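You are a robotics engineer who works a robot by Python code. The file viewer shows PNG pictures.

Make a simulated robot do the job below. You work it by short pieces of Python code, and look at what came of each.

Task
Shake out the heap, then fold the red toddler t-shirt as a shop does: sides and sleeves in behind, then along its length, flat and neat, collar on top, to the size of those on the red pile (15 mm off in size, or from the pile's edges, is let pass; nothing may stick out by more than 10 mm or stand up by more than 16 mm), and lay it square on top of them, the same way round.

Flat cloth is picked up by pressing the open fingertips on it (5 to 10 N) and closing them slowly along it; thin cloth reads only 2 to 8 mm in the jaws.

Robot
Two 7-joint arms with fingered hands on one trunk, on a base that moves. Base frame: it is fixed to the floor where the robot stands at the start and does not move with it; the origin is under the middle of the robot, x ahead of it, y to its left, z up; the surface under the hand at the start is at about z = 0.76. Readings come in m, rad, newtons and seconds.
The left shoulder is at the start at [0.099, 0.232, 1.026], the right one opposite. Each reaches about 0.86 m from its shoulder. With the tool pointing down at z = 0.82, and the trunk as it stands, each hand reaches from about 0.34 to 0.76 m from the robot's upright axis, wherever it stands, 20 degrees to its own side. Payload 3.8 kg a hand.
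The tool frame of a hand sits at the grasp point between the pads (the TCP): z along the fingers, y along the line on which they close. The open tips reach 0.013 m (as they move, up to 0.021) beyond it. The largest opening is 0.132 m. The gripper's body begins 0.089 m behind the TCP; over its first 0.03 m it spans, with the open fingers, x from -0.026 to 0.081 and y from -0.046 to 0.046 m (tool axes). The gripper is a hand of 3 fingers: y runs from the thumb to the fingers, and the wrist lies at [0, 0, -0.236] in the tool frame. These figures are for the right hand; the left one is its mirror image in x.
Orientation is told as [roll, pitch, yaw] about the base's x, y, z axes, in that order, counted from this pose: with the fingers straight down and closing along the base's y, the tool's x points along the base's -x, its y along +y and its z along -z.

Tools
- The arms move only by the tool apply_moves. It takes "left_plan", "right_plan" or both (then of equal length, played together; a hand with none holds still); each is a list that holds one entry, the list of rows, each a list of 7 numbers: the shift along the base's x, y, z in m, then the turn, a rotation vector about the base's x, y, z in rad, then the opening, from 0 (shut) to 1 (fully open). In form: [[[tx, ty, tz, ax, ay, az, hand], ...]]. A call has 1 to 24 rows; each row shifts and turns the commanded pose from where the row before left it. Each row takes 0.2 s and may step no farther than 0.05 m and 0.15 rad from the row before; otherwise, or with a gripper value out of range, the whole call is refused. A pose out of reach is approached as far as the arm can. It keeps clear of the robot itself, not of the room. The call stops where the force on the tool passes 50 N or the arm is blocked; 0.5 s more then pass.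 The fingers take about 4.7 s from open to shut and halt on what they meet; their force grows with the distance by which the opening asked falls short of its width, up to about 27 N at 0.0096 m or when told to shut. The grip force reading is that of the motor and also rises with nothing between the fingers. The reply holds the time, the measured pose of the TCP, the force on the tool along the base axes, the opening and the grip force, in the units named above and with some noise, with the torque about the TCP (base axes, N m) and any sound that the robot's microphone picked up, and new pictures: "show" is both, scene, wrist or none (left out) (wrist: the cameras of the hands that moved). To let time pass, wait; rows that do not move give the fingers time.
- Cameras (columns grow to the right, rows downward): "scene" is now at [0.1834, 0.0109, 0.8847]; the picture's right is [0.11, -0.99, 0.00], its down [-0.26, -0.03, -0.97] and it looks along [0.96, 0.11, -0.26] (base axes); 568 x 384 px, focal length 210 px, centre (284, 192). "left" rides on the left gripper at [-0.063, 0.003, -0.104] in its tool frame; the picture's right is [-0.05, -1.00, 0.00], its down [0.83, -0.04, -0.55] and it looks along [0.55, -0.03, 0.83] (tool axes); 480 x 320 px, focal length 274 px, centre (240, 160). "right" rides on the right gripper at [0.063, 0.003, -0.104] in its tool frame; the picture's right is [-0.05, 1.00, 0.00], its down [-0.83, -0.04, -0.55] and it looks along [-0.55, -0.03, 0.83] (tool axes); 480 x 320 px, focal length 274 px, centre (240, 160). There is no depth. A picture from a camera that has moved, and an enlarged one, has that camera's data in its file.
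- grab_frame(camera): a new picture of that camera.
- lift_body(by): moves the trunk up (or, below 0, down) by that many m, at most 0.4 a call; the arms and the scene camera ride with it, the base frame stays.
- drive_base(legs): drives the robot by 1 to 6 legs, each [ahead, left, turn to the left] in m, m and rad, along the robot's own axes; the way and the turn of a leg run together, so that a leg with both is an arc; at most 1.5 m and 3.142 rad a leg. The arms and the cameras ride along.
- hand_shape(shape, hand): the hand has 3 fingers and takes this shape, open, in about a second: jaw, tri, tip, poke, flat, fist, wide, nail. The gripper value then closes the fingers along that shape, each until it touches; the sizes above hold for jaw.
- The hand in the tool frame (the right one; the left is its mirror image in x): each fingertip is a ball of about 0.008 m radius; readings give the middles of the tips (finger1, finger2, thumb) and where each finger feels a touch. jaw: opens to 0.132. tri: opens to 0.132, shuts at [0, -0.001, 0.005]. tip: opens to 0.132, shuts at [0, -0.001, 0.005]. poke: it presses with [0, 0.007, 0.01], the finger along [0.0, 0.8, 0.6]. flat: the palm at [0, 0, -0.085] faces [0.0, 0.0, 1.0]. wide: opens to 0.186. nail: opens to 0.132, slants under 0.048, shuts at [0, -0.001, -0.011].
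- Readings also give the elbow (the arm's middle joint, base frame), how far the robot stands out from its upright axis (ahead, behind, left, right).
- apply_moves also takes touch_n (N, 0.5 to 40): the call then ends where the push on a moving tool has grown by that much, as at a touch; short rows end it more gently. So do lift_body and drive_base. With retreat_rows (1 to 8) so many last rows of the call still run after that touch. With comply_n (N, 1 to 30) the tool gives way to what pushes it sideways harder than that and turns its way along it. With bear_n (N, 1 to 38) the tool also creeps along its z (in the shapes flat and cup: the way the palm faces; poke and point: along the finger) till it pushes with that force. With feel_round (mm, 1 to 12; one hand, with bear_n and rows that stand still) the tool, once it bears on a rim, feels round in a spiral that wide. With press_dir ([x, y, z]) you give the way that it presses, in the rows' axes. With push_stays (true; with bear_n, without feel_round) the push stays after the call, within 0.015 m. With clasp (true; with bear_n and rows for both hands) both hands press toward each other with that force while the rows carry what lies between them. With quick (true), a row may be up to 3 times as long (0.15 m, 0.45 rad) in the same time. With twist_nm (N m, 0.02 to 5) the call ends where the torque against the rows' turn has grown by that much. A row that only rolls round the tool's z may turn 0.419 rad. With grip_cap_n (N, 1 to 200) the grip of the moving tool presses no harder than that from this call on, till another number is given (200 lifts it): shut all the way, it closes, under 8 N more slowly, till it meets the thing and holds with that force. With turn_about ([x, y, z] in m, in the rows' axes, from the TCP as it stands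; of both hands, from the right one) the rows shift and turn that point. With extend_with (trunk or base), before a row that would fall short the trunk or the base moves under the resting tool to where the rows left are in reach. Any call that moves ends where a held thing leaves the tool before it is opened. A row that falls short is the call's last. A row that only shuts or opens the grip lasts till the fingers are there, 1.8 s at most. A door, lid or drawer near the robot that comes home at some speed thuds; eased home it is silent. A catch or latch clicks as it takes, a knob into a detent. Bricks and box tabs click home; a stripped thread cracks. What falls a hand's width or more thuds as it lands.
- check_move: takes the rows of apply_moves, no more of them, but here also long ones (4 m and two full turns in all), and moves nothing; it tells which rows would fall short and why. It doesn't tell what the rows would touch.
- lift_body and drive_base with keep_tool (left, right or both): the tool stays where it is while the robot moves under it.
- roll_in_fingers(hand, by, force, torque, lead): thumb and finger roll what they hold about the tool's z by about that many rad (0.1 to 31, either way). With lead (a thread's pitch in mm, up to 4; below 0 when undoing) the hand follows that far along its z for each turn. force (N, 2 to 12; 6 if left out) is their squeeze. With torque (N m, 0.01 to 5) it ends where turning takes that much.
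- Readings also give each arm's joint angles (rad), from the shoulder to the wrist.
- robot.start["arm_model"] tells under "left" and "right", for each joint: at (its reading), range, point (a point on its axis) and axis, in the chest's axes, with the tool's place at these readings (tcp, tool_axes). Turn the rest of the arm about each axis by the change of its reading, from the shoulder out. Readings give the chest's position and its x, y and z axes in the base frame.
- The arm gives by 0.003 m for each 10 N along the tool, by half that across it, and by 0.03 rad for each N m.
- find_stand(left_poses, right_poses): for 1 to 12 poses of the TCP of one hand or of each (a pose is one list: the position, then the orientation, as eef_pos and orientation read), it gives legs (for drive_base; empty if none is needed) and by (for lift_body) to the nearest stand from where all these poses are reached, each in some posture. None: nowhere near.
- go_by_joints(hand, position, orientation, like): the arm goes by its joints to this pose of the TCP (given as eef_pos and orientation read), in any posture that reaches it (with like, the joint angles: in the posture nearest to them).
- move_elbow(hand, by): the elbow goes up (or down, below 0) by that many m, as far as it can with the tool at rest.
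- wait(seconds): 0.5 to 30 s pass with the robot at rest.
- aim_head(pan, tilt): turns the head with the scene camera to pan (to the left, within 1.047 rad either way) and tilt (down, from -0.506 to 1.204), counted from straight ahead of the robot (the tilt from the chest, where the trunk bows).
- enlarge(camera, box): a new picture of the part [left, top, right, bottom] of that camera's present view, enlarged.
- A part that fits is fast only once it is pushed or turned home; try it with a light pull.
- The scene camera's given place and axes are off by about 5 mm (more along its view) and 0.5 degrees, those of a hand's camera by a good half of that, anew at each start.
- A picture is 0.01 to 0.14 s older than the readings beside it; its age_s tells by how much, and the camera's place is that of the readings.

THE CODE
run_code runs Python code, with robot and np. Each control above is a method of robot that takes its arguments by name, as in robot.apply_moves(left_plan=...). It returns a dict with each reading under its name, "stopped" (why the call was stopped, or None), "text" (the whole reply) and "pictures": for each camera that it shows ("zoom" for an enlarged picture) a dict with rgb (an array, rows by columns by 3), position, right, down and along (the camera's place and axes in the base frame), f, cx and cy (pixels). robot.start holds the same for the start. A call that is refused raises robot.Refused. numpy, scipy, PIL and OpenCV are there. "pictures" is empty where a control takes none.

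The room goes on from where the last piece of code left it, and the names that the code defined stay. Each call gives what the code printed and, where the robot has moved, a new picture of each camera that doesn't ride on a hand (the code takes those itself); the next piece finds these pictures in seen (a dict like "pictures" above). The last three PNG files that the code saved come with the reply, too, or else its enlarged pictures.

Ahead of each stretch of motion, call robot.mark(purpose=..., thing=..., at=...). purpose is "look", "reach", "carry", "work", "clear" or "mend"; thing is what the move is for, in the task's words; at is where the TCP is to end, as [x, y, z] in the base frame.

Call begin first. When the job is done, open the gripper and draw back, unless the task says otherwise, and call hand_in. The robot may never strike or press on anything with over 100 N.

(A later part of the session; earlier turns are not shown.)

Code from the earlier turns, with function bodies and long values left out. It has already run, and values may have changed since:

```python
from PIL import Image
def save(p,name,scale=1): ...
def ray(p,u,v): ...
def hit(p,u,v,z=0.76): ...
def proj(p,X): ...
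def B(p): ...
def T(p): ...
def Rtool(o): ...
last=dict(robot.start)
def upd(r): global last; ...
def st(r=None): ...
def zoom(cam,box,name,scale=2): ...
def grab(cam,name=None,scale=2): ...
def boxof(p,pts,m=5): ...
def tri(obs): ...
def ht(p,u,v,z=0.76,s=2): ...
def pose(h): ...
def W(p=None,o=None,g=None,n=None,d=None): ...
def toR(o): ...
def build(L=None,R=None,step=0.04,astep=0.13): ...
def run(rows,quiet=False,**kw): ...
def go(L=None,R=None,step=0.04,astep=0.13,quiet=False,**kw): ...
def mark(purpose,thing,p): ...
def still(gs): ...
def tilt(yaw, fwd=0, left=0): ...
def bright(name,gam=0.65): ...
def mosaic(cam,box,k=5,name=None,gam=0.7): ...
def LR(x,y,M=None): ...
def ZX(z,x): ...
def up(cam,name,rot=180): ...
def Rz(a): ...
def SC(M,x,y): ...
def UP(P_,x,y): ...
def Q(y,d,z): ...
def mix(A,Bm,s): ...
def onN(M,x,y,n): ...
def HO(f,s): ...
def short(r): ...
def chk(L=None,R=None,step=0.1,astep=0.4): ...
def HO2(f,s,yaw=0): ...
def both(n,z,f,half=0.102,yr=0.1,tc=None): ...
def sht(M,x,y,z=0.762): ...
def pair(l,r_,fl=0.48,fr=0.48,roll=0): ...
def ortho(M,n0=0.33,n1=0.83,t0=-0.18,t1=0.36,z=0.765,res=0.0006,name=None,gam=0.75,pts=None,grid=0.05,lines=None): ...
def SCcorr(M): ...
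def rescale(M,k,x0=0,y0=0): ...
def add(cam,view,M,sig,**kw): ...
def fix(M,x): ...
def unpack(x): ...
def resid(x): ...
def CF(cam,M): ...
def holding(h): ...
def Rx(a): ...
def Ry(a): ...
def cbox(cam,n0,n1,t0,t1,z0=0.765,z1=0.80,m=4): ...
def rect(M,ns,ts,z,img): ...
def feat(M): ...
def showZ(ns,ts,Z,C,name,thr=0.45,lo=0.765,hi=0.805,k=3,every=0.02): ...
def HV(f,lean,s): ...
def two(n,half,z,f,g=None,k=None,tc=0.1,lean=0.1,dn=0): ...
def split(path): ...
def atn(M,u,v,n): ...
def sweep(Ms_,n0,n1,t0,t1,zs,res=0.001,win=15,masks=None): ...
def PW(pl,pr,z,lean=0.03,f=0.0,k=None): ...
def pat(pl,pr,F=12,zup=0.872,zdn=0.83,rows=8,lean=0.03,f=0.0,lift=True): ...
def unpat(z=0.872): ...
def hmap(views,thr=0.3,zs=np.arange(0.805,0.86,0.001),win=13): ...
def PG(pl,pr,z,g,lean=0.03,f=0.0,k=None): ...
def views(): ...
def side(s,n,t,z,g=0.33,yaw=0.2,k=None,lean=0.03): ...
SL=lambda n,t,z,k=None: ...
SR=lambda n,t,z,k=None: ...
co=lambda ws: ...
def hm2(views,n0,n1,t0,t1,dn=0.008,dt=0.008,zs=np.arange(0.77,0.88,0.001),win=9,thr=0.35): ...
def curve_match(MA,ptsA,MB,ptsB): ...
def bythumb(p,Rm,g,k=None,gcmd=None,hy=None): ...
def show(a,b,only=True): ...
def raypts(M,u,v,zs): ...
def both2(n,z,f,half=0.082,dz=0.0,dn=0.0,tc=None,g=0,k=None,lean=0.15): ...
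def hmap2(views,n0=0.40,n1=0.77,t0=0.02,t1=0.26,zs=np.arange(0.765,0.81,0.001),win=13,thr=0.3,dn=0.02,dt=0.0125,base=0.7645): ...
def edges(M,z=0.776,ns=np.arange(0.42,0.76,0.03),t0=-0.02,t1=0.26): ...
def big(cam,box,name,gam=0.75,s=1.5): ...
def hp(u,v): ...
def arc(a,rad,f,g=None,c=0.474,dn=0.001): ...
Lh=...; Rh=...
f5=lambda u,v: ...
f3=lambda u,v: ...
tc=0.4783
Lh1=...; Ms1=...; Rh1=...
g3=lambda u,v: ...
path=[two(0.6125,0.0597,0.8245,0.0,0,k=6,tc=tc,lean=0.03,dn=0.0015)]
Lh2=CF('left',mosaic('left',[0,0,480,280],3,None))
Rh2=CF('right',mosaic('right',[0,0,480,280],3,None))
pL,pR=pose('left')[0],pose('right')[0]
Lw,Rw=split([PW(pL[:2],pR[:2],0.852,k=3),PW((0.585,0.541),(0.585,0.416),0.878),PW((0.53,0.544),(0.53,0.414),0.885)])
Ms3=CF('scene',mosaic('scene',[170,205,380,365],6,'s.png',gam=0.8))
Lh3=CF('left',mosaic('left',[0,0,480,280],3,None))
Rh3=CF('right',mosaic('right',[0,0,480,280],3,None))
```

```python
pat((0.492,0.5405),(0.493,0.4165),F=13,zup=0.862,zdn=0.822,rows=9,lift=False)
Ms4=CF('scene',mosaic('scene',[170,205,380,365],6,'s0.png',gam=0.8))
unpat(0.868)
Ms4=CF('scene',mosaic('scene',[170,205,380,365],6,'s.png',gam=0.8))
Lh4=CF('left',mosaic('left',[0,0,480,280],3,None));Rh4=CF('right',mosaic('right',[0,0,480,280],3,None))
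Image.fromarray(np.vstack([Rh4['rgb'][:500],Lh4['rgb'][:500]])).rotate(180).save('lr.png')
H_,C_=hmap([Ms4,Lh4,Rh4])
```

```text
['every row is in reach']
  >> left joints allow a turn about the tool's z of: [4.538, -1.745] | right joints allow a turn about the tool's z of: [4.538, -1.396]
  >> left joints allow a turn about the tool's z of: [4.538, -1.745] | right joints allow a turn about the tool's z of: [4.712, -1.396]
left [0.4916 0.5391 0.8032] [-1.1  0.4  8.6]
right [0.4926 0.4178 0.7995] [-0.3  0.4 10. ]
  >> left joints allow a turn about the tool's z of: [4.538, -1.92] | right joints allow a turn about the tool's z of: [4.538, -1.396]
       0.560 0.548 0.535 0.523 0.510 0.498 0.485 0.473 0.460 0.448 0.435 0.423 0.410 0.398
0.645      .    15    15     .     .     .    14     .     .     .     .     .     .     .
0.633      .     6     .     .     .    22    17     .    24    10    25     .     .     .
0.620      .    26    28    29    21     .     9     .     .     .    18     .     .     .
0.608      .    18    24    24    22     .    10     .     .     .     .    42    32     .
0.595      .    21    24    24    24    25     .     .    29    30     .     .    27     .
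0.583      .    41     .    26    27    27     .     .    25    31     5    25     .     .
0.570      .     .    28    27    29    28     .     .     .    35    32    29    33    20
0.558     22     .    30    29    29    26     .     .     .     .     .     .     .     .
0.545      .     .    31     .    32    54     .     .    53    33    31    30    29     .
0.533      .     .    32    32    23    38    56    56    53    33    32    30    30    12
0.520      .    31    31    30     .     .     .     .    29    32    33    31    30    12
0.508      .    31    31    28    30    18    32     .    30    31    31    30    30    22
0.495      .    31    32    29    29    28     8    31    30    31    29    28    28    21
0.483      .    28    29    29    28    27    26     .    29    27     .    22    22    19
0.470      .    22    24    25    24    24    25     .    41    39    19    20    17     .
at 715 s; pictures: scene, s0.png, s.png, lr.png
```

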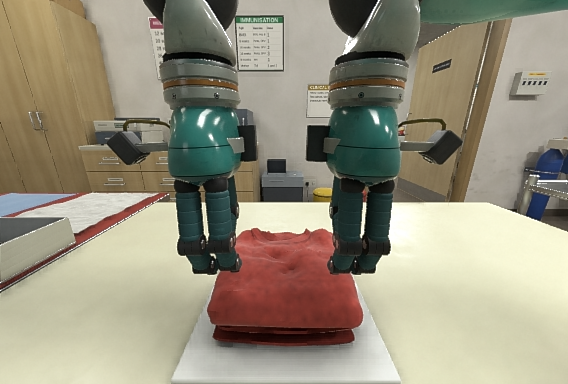

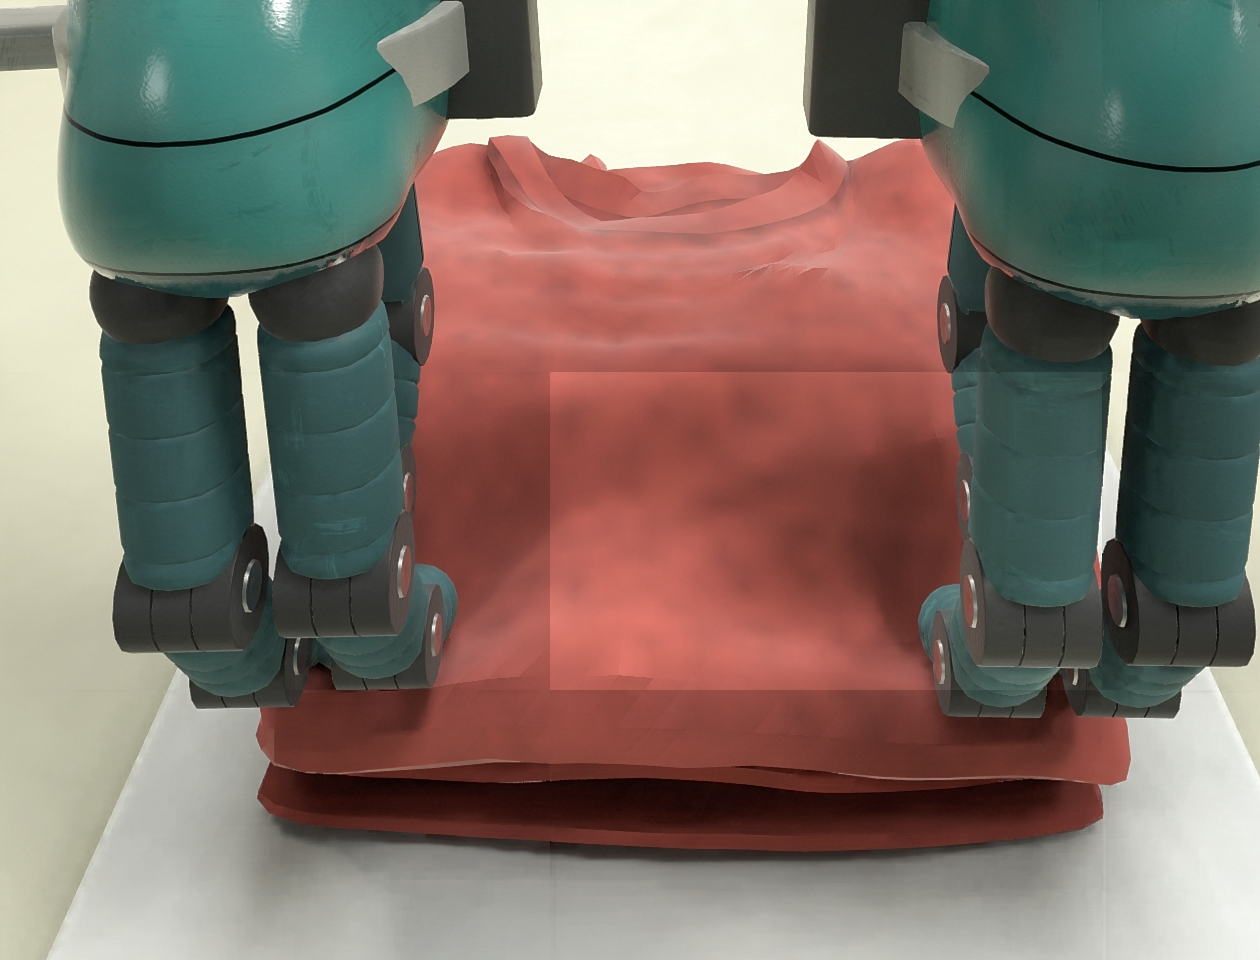

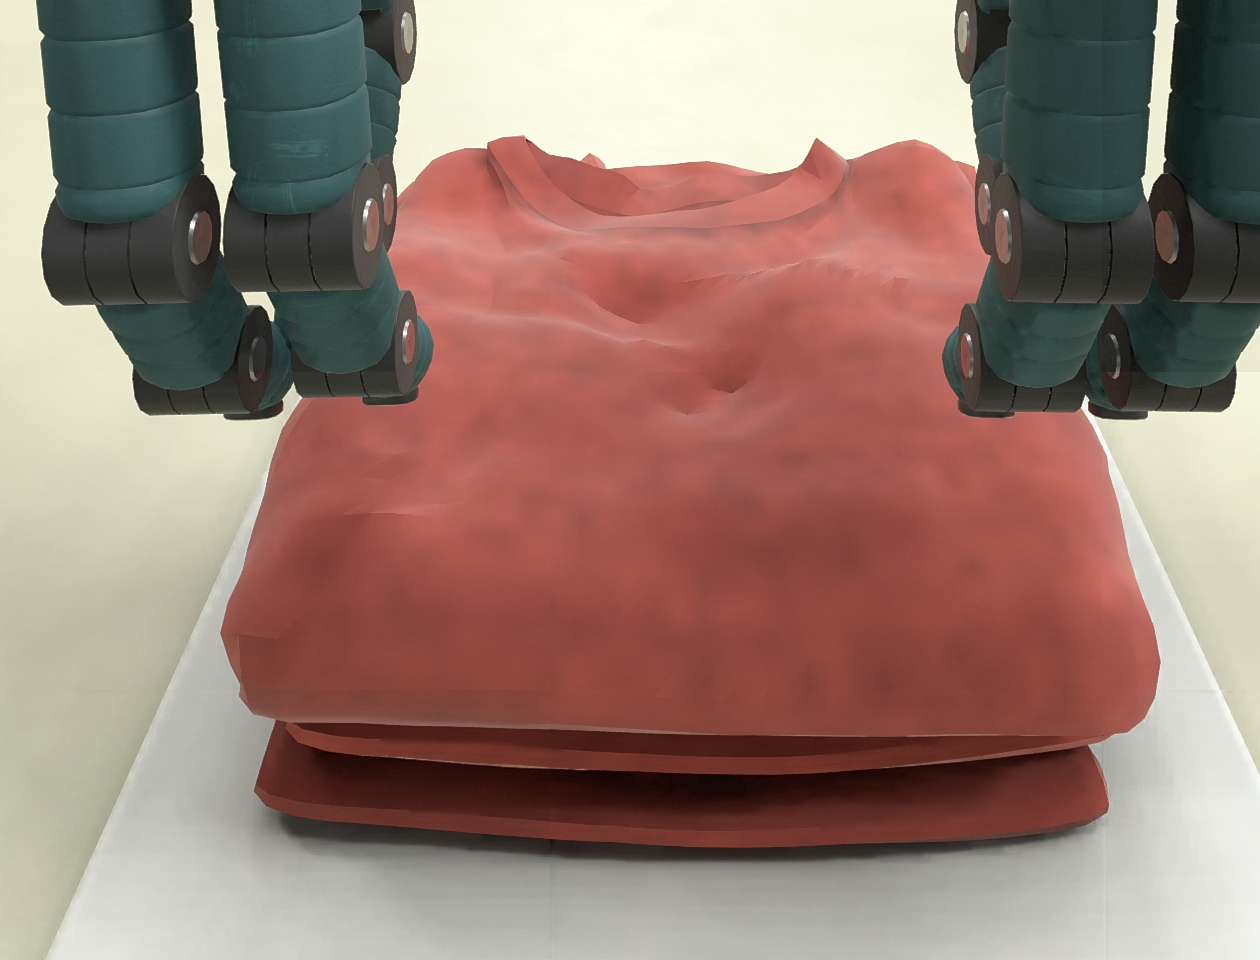

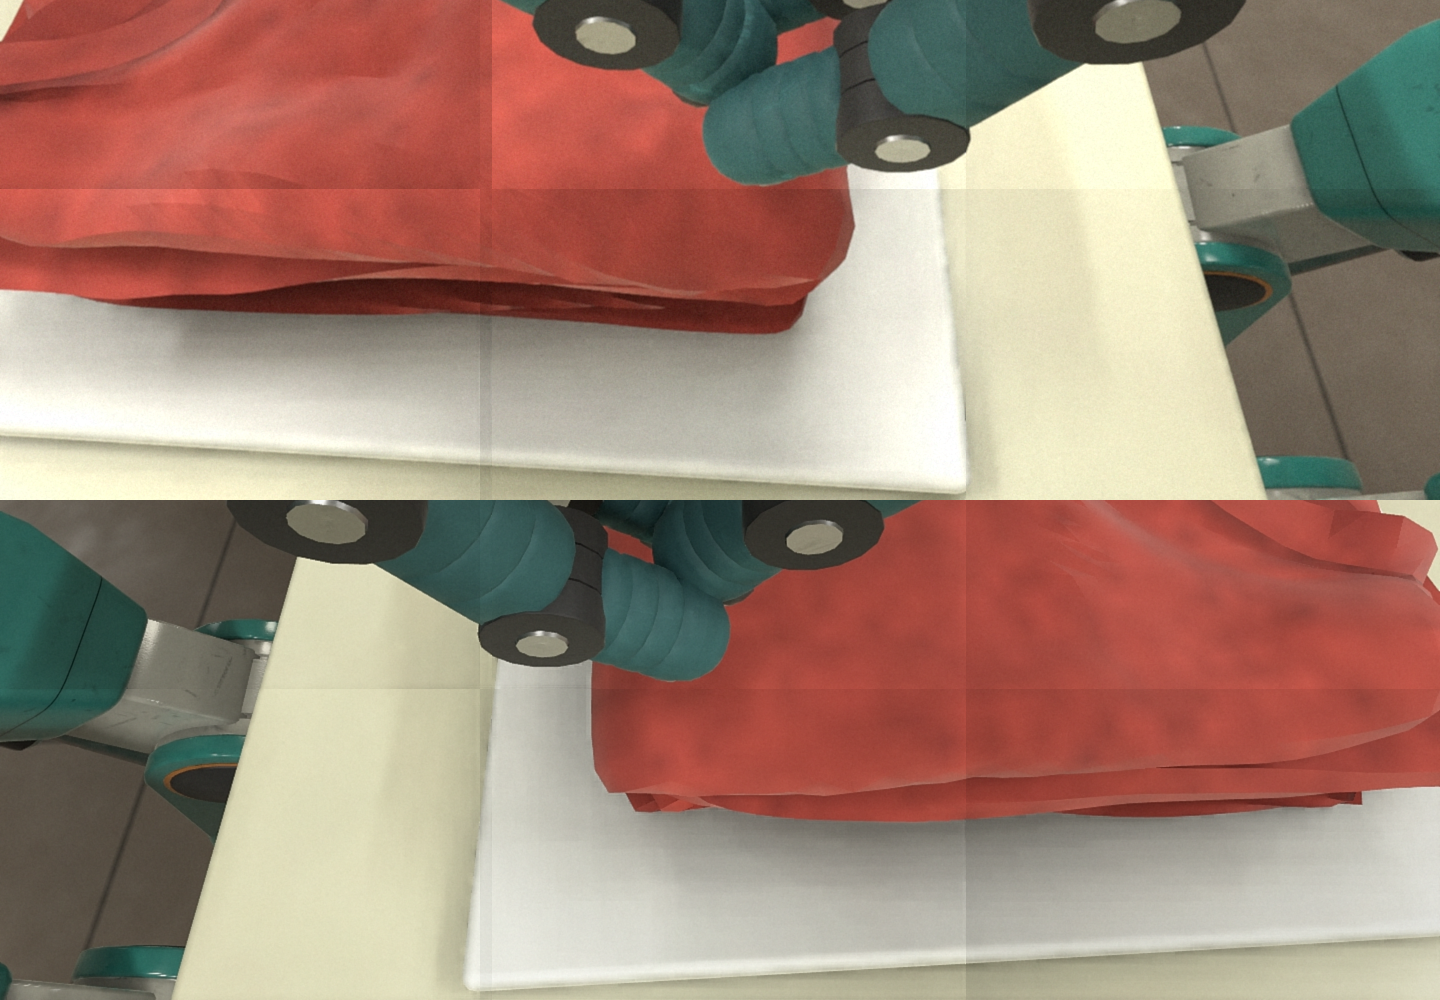

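```python
A=((0.487,0.499),(0.548,0.4125));B_=((0.548,0.5445),(0.488,0.458))
okA=chk(*split([PW(*A,0.862,0.05),PW(*A,0.80,0.05),PW(*A,0.862,0.05),PW(*B_,0.862,0.05),PW(*B_,0.80,0.05)]))
if okA:
    pat(*A,F=13,zup=0.862,zdn=0.817,rows=9,lean=0.05,lift=False)
    Msa=CF('scene',mosaic('scene',[170,205,380,365],3,'s0.png',gam=0.8))
    unpat(0.858)
    Ms5=CF('scene',mosaic('scene',[170,205,380,365],6,'s.png',gam=0.8))
```

```text
['every row is in reach']
['every row is in reach']
  >> left joints allow a turn about the tool's z of: [4.712, -2.094] | right joints allow a turn about the tool's z of: [4.712, -1.222]
  >> left joints allow a turn about the tool's z of: [4.712, -1.92] | right joints allow a turn about the tool's z of: [4.712, -1.222]
left [0.486  0.4974 0.8016] [-0.5 -0.5  9.2]
right [0.5478 0.4138 0.8012] [-1.   0.3 11.5]
  >> left joints allow a turn about the tool's z of: [4.538, -2.094] | right joints allow a turn about the tool's z of: [4.712, -1.222]
at 723 s; pictures: scene, s0.png, s.png
```

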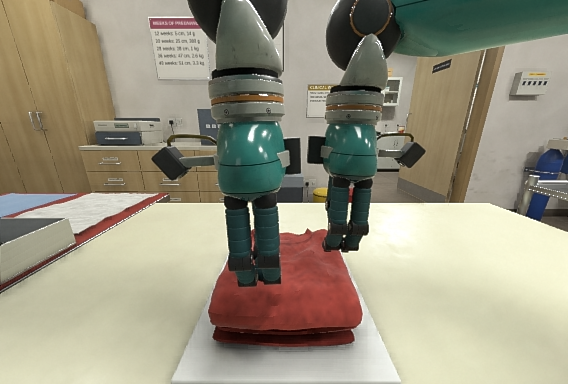

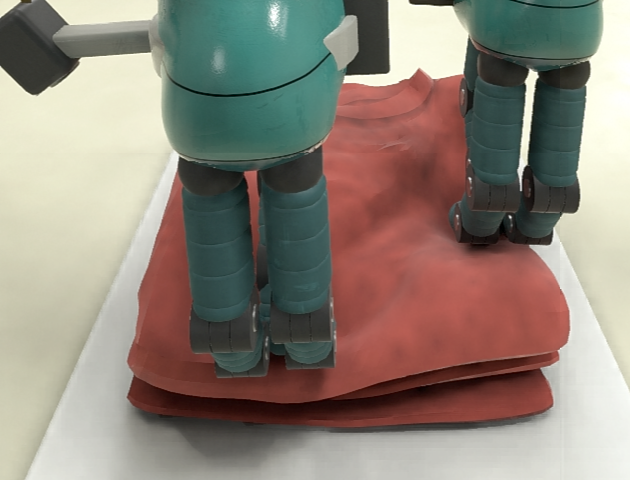

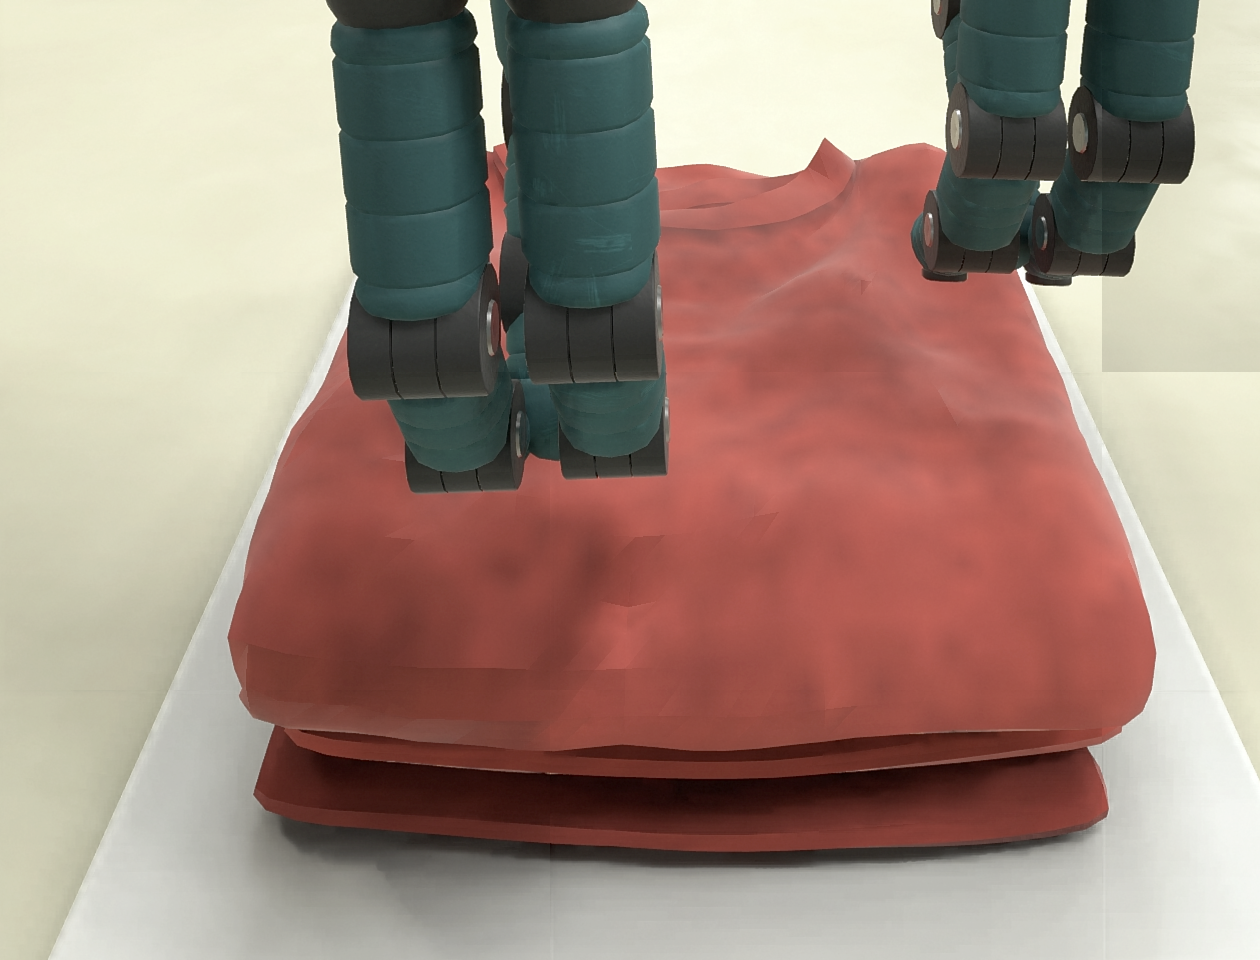

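```python
pat(*B_,F=13,zup=0.858,zdn=0.815,rows=9,lean=0.05,lift=False)
Msa=CF('scene',mosaic('scene',[170,205,380,365],3,'s0.png',gam=0.8))
unpat(0.858)
mark('reach','red toddler t-shirt',[0.52,tc,0.875])
Lw,Rw=split([PW((0.535,0.547),(0.51,0.42),0.874),PW((0.52,0.546),(0.52,0.411),0.876)])
go(Lw,Rw,step=0.025)
Ms6=CF('scene',mosaic('scene',[170,205,380,365],6,'s.png',gam=0.8))
Lh6=CF('left',mosaic('left',[0,0,480,280],3,None));Rh6=CF('right',mosaic('right',[0,0,480,280],3,None))
Image.fromarray(np.vstack([Rh6['rgb'][:500],Lh6['rgb'][:500]])).rotate(180).save('lr.png')
H_,C_=hmap([Ms6,Lh6,Rh6])
```

```text
['every row is in reach']
  >> left joints allow a turn about the tool's z of: [4.363, -2.094] | right joints allow a turn about the tool's z of: [4.538, -1.396]
  >> left joints allow a turn about the tool's z of: [4.363, -1.92] | right joints allow a turn about the tool's z of: [4.712, -1.571]
left [0.5474 0.5432 0.8026] [-1.   0.3  9.9]
right [0.4877 0.4599 0.7997] [-0.3  0.5 10.6]
  >> left joints allow a turn about the tool's z of: [4.363, -2.094] | right joints allow a turn about the tool's z of: [4.538, -1.396]
  >> left joints allow a turn about the tool's z of: [4.363, -2.094] | right joints allow a turn about the tool's z of: [4.538, -1.222]
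left T [0.5203 0.5463 0.8754] rpyT [0.004 0.031 1.571] F [ 0.  -0.2  0.4] w 0.0 gf 3.3 q [ 2.48  0.82 -2.15  2.03 -1.17  0.83  1.36]
right T [0.5199 0.4108 0.876 ] rpyT [ 0.    -0.03   1.571] F [ 0.5  0.9 -0.2] w 0.0 gf 3.2 q [ 1.85  0.92 -1.36  2.03  1.59 -1.44 -1.62]
stopped None t 729.9
       0.560 0.548 0.535 0.523 0.510 0.498 0.485 0.473 0.460 0.448 0.435 0.423 0.410 0.398
0.645      .     .     .     .     .     .    12     .    15     .     .     .     .     .
0.633      .     .    30     .    23    22    11     .     .     .    23     .     .     .
0.620      .    30    31    30    21    10    10     .     .    27    21     .    32     .
0.608      .    25    24    24    23    23     .     .    28    28    23    29    31     .
0.595      .    26    25    25    25    26     .     .    28    29    30    26    29     .
0.583      .    26    26    27    28    25     .     .     7    30    30     .     .     .
0.570      .    25     .    28    37     7    55     .    49    32    31    25     .     .
0.558      .    23     .     .    18     .     .     .    41    33     .    26    25     .
0.545      .    24    22     .    29     .     .     .    32    33    32    26    26    25
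0.533      .    27    25     .    32    32    32     .    33    33    32    28    27    26
0.520     10    30     .    17    33    32     .     .    31    32    32    29    28    23
0.508      .    31    31    29    30    30    29    30    30    31    30    29    29    25
0.495      .    32    31    30    30    29    39     .    29    30    28    28    25    22
0.483      .    32     .     5     .    42     .     .     .     .    15     .    23     .
0.470      .     .     .     .     .     .     .     .     .     .     .    21     .     .
at 730 s; pictures: scene, s0.png, s.png, lr.png
```

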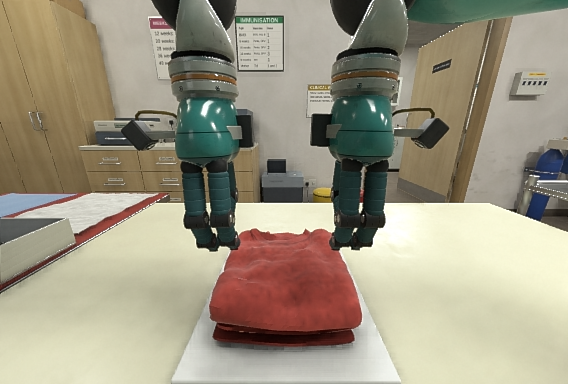

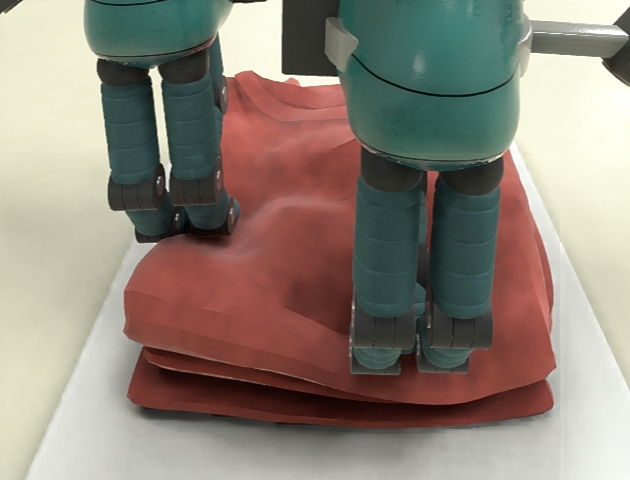

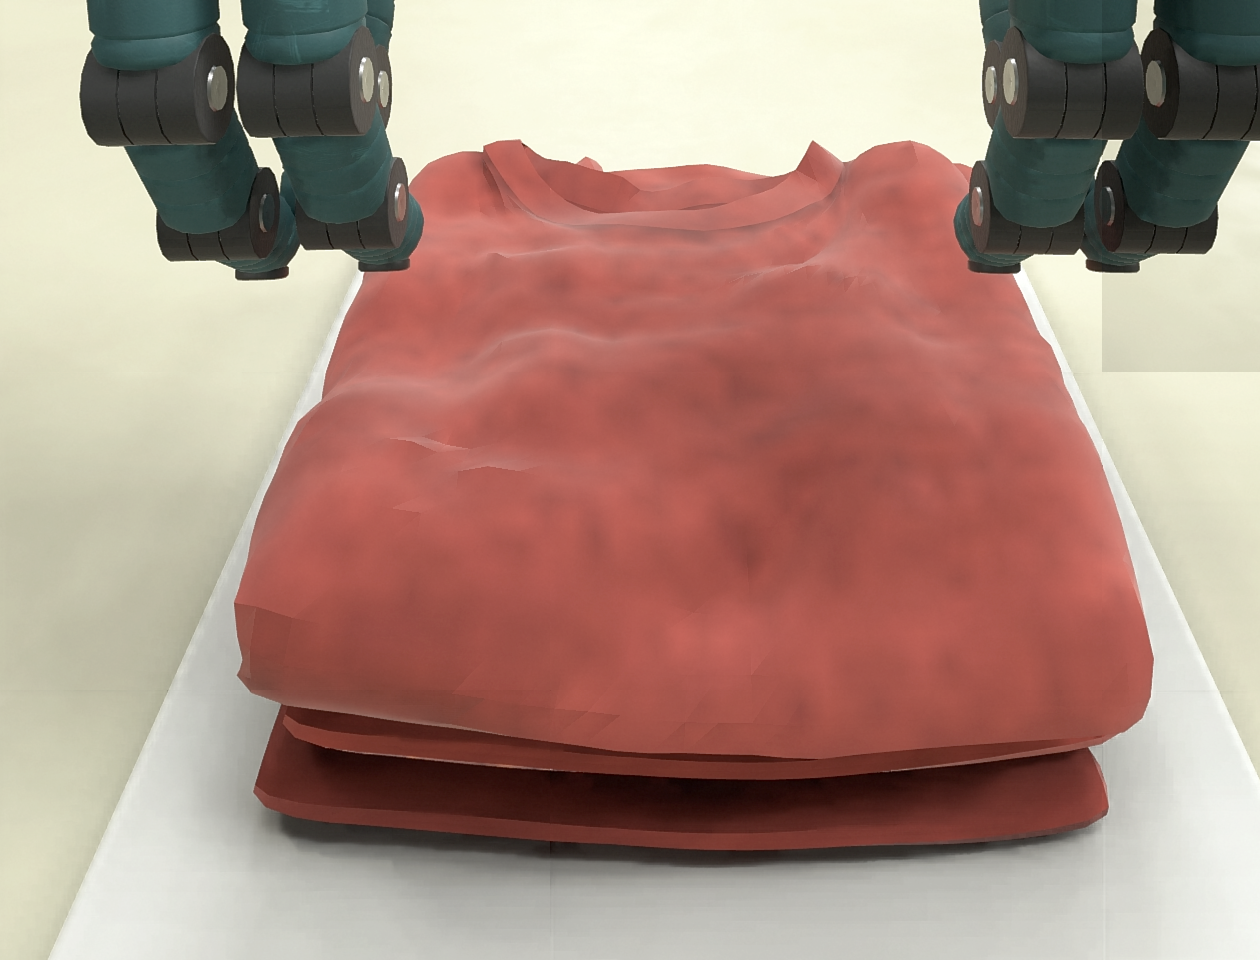

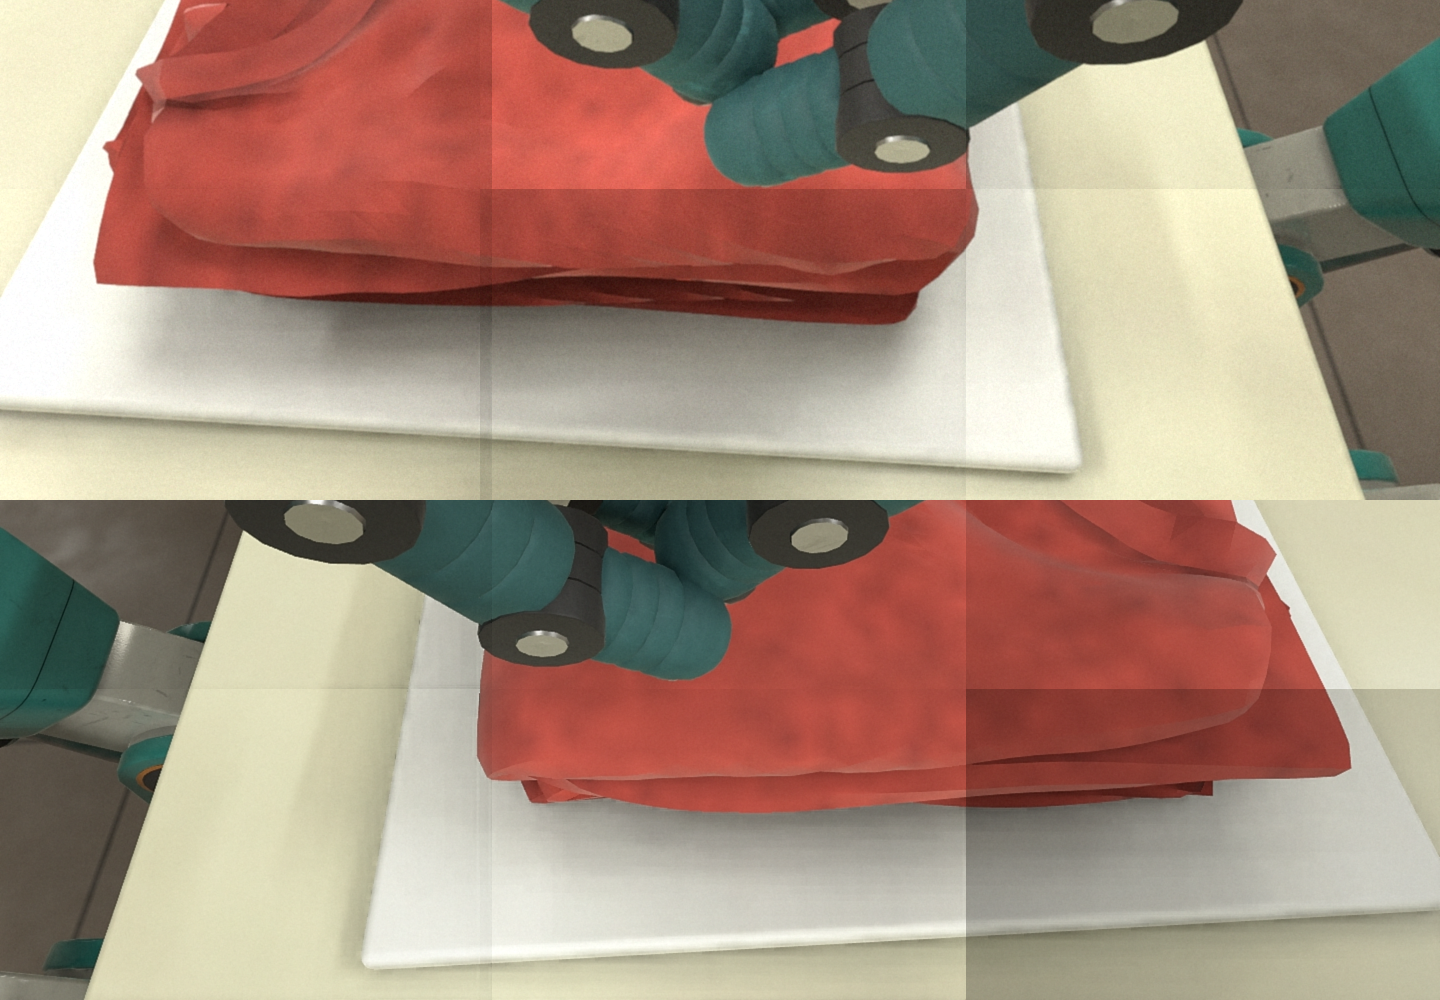

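```python
pat((0.504,0.5425),(0.508,0.413),F=13,zup=0.858,zdn=0.814,rows=9,lean=0.04,lift=False)
Msa=CF('scene',mosaic('scene',[170,205,380,365],3,'s0.png',gam=0.8))
unpat(0.868)
Ms7=CF('scene',mosaic('scene',[170,205,380,365],6,'s.png',gam=0.8))
Lh7=CF('left',mosaic('left',[0,0,480,280],3,None));Rh7=CF('right',mosaic('right',[0,0,480,280],3,None))
Image.fromarray(np.vstack([Rh7['rgb'][:500],Lh7['rgb'][:500]])).rotate(180).save('lr.png')
H_,C_=hmap([Ms7,Lh7,Rh7])
```

```text
['every row is in reach']
  >> left joints allow a turn about the tool's z of: [4.538, -1.92] | right joints allow a turn about the tool's z of: [4.538, -1.396]
  >> left joints allow a turn about the tool's z of: [4.538, -1.745] | right joints allow a turn about the tool's z of: [4.712, -1.396]
left [0.5031 0.5408 0.8017] [-0.7  0.3 10.3]
right [0.5079 0.4146 0.8001] [ 0.1  0.3 11. ]
  >> left joints allow a turn about the tool's z of: [4.538, -1.92] | right joints allow a turn about the tool's z of: [4.538, -1.396]
       0.560 0.548 0.535 0.523 0.510 0.498 0.485 0.473 0.460 0.448 0.435 0.423 0.410 0.398
0.645      .     .     .     .     .     .    14     .    15     .     .     .     .     .
0.633      .     .    30     .    22    20    16    27    24    24    24     .     .     .
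0.620      .    30    31    30    23     .    11     .     .     .    20     .    32     .
0.608      .    26    26    25    24    25     .     .    29    29     .    42    30     .
0.595      .    27    26    25    26    26     .     .    28    30     .    10    27     .
0.583      .    29    28    27    28    27     .     .     .    30    30    14    26     .
0.570      .    27    27    28    29    27     .     .     .     .     5     7    28     .
0.558      .    27    27    28    27    45     .     .     .    50     .     .     .     .
0.545      .    26    27    28    27    30     .     .    59    32    29    28     .     .
0.533      .    29    28    28    31    30    29    49     .    32    31    27     8     .
0.520      .    29    28    28    26    32    27     .    28    29    26    24    24    25
0.508      .    26    24    22    26    27    27    28    28    27    23    22    22    20
0.495      .    26    25    24    26    27    27    27    27    27    23    22    20    18
0.483      .     .    26    26    26    26    37     .    28    27    22    22    22    19
0.470      .     .     .     .     .     .     .     .     .     .    18    20     .     .
at 735 s; pictures: scene, s0.png, s.png, lr.png
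```

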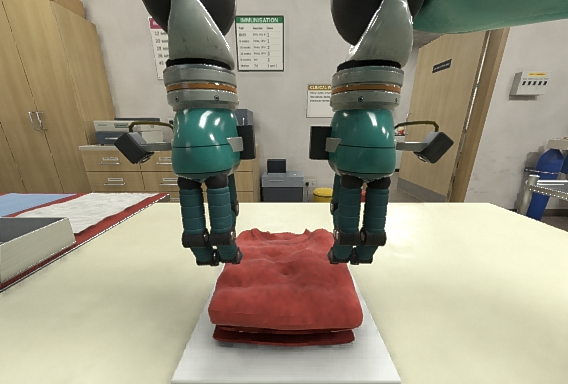

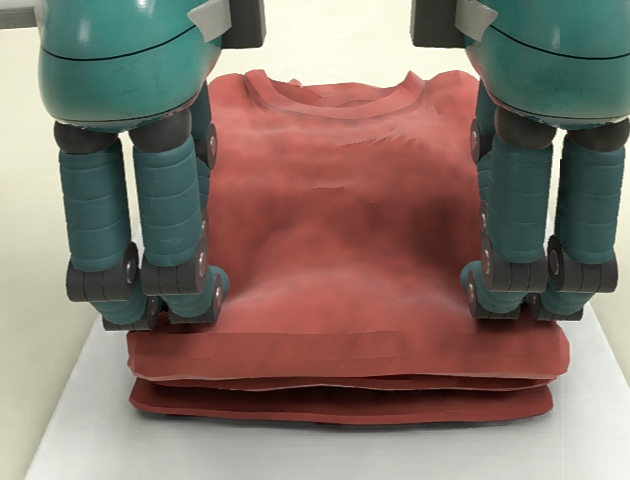

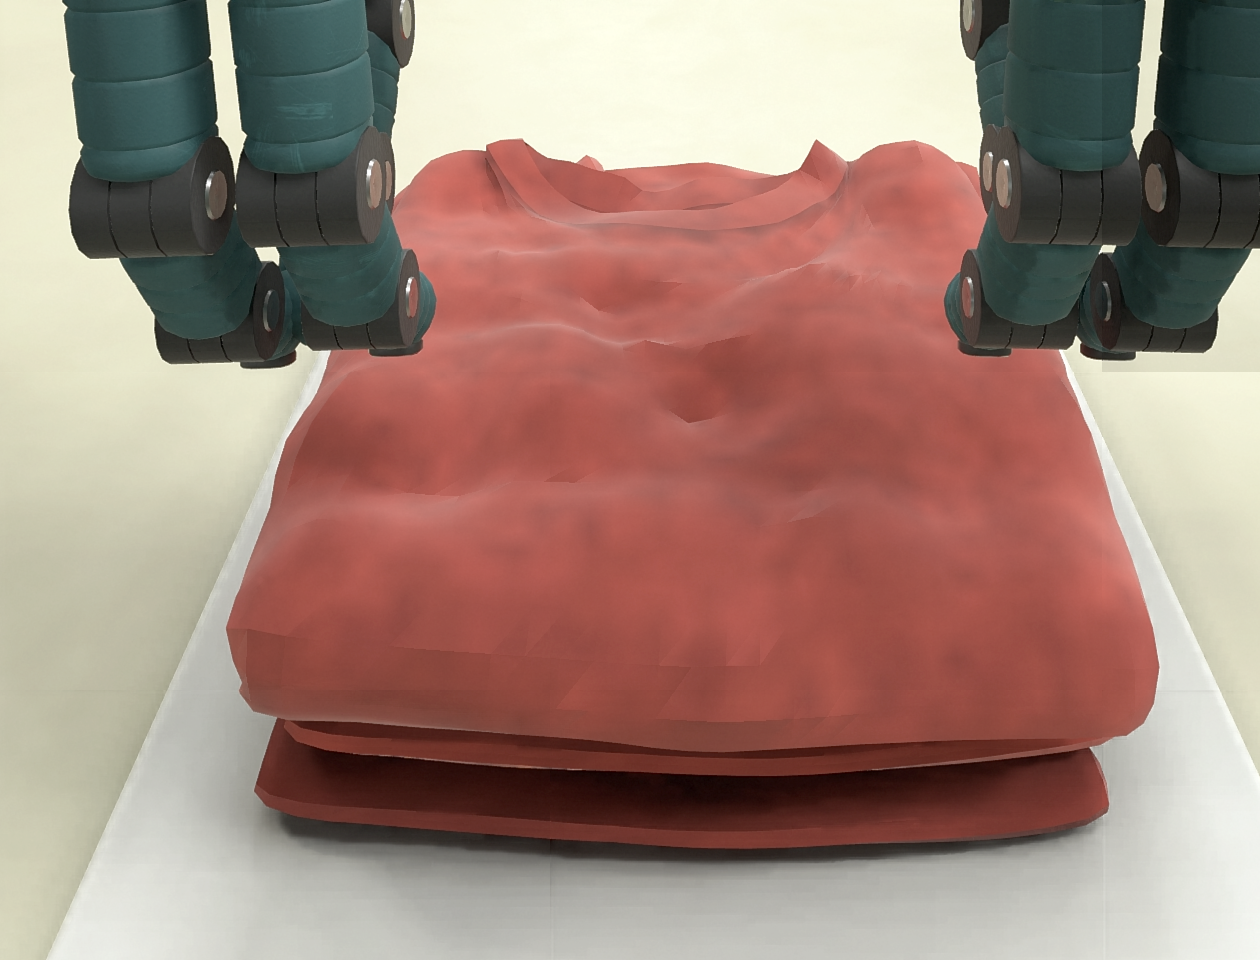

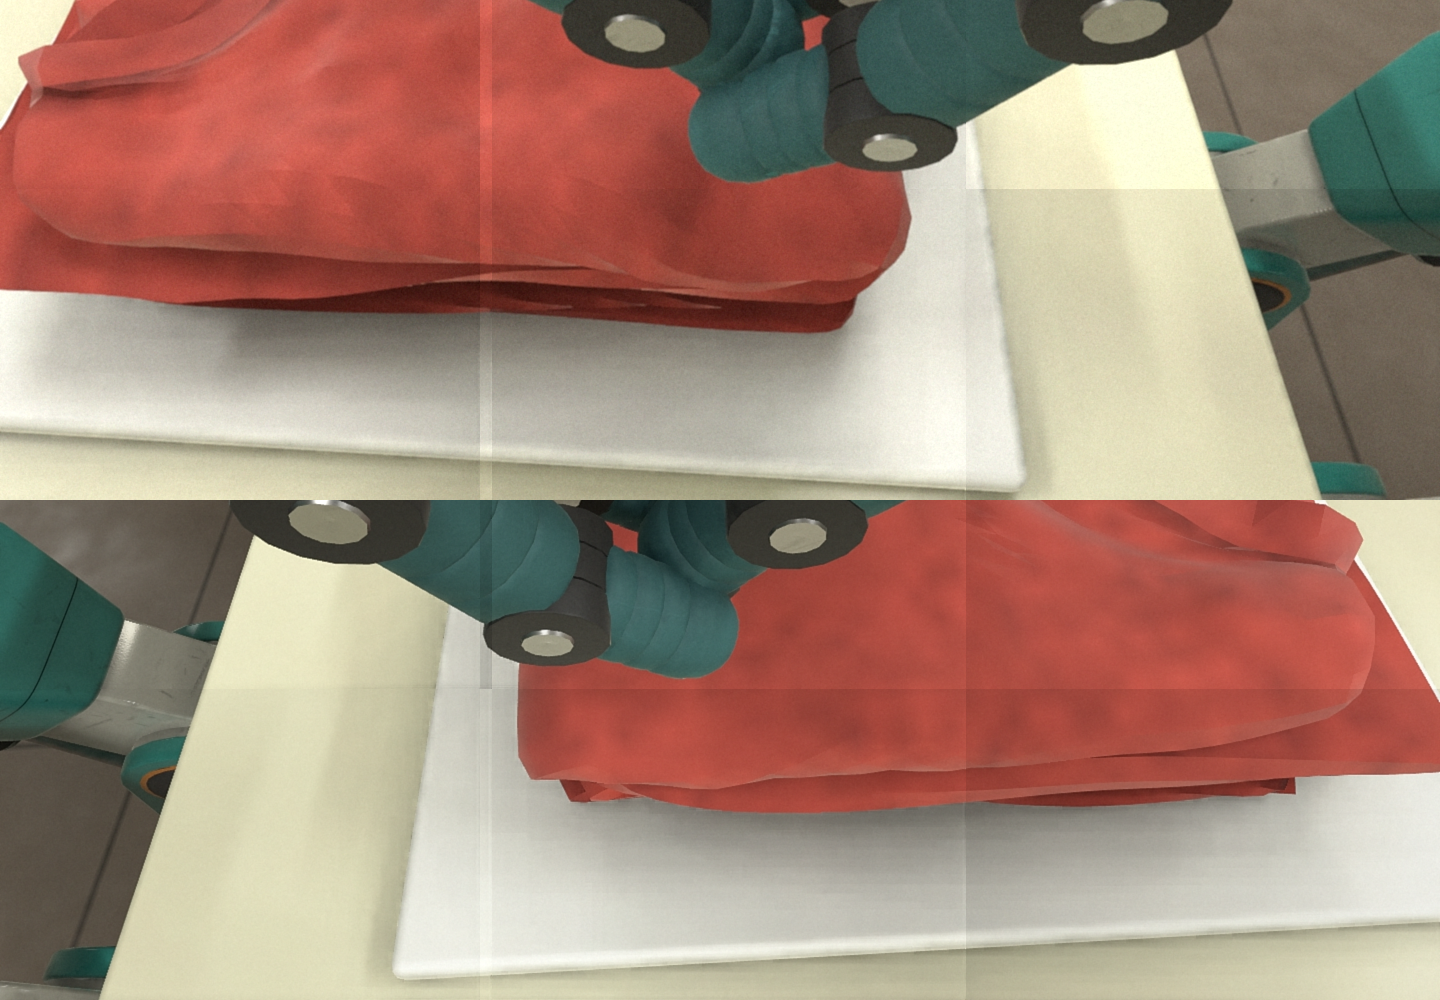

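```python
def spat(pl,pr,dn=0.008,F=13,zup=0.858,rows=9,lean=0.04,z1=0.834,z2=0.824,z3=0.816):
    b=lambda p,d:(p[0]-d,p[1])
    Lw,Rw=split([PW(b(pl,dn+0.003),b(pr,dn+0.003),zup,lean),PW(b(pl,dn),b(pr,dn),z1,lean,k=2),PW(pl,pr,z2,lean,k=4),PW(pl,pr,z3,lean,k=2)])
    if not chk(co(Lw),co(Rw)): return False
    mark('work','red toddler t-shirt',[pl[0],pl[1],0.802])
    go(Lw,Rw,step=0.025,astep=0.1,quiet=True)
    r=run({'left':still([0]*rows),'right':still([0]*rows)},quiet=True,bear_n=F)
    for h in('left','right'): print(h,pose(h)[0].round(4),T(last[h+'_contact_force']).round(1))
    return True
if spat((0.579,0.542),(0.579,0.415),dn=0.010):
    Msa=CF('scene',mosaic('scene',[170,205,380,365],3,'s0.png',gam=0.8))
    unpat(0.868)
    Ms8=CF('scene',mosaic('scene',[170,205,380,365],6,'s.png',gam=0.8))
    Lh8=CF('left',mosaic('left',[0,0,480,280],3,None));Rh8=CF('right',mosaic('right',[0,0,480,280],3,None))
    Image.fromarray(np.vstack([Rh8['rgb'][:600],Lh8['rgb'][:600]])).rotate(180).save('lr.png')
    H_,C_=hmap([Ms8,Lh8,Rh8])
```

```text
['every row is in reach']
  >> left joints allow a turn about the tool's z of: [4.189, -2.094] | right joints allow a turn about the tool's z of: [4.887, -1.047]
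  >> left joints allow a turn about the tool's z of: [4.189, -2.094] | right joints allow a turn about the tool's z of: [4.887, -1.047]
left [0.5791 0.5405 0.8026] [-0.3 -0.1 10.5]
right [0.5798 0.4165 0.8008] [ 0.1  0.5 12.3]
  >> left joints allow a turn about the tool's z of: [4.189, -2.269] | right joints allow a turn about the tool's z of: [4.712, -1.047]
       0.560 0.548 0.535 0.523 0.510 0.498 0.485 0.473 0.460 0.448 0.435 0.423 0.410 0.398
0.645      .     .     .     .     .     .     .     .    13     .     .     .     .    12
0.633      .     .     .     .    22     .     .     .     .    22    25     .     .     .
0.620      .    28    29    23    20     .     .     .     .    24    24    24     .     .
0.608      .    22    21    20    20     .    33     .    26    25    24    24    28     .
0.595     14    29    21    19    21    23    26     .    26    26    25    23     .     .
0.583      .    30    17     .    46    25    26    53    27    26    25    23    20    19
0.570      .    13    28    29    27    27    27    53    17    26    25    21    21    20
0.558      .     .    28    28    26    27     .     .    29     .     .    24    24    23
0.545      .    28    27    27    28    53     .     .     .    30    20    27    26    24
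0.533      .     .     6    27     .     .     .     .     .     .    38    27    26    24
0.520      .     .    28     7     .     .     .     .     .     .     .    14    14    23
0.508     10     .    28    27     .     .     .     .     .     .    26    14     .    24
0.495      .     .    28    28     .     .     .     .     .     .    25    14     .    18
0.483      .    30    30    30    25     .     .     .     .     .     .    16    16     .
0.470      .    21     .     .    10     .     .     .     .     .     .     .     .     .
at 741 s; pictures: scene, s0.png, s.png, lr.png
```

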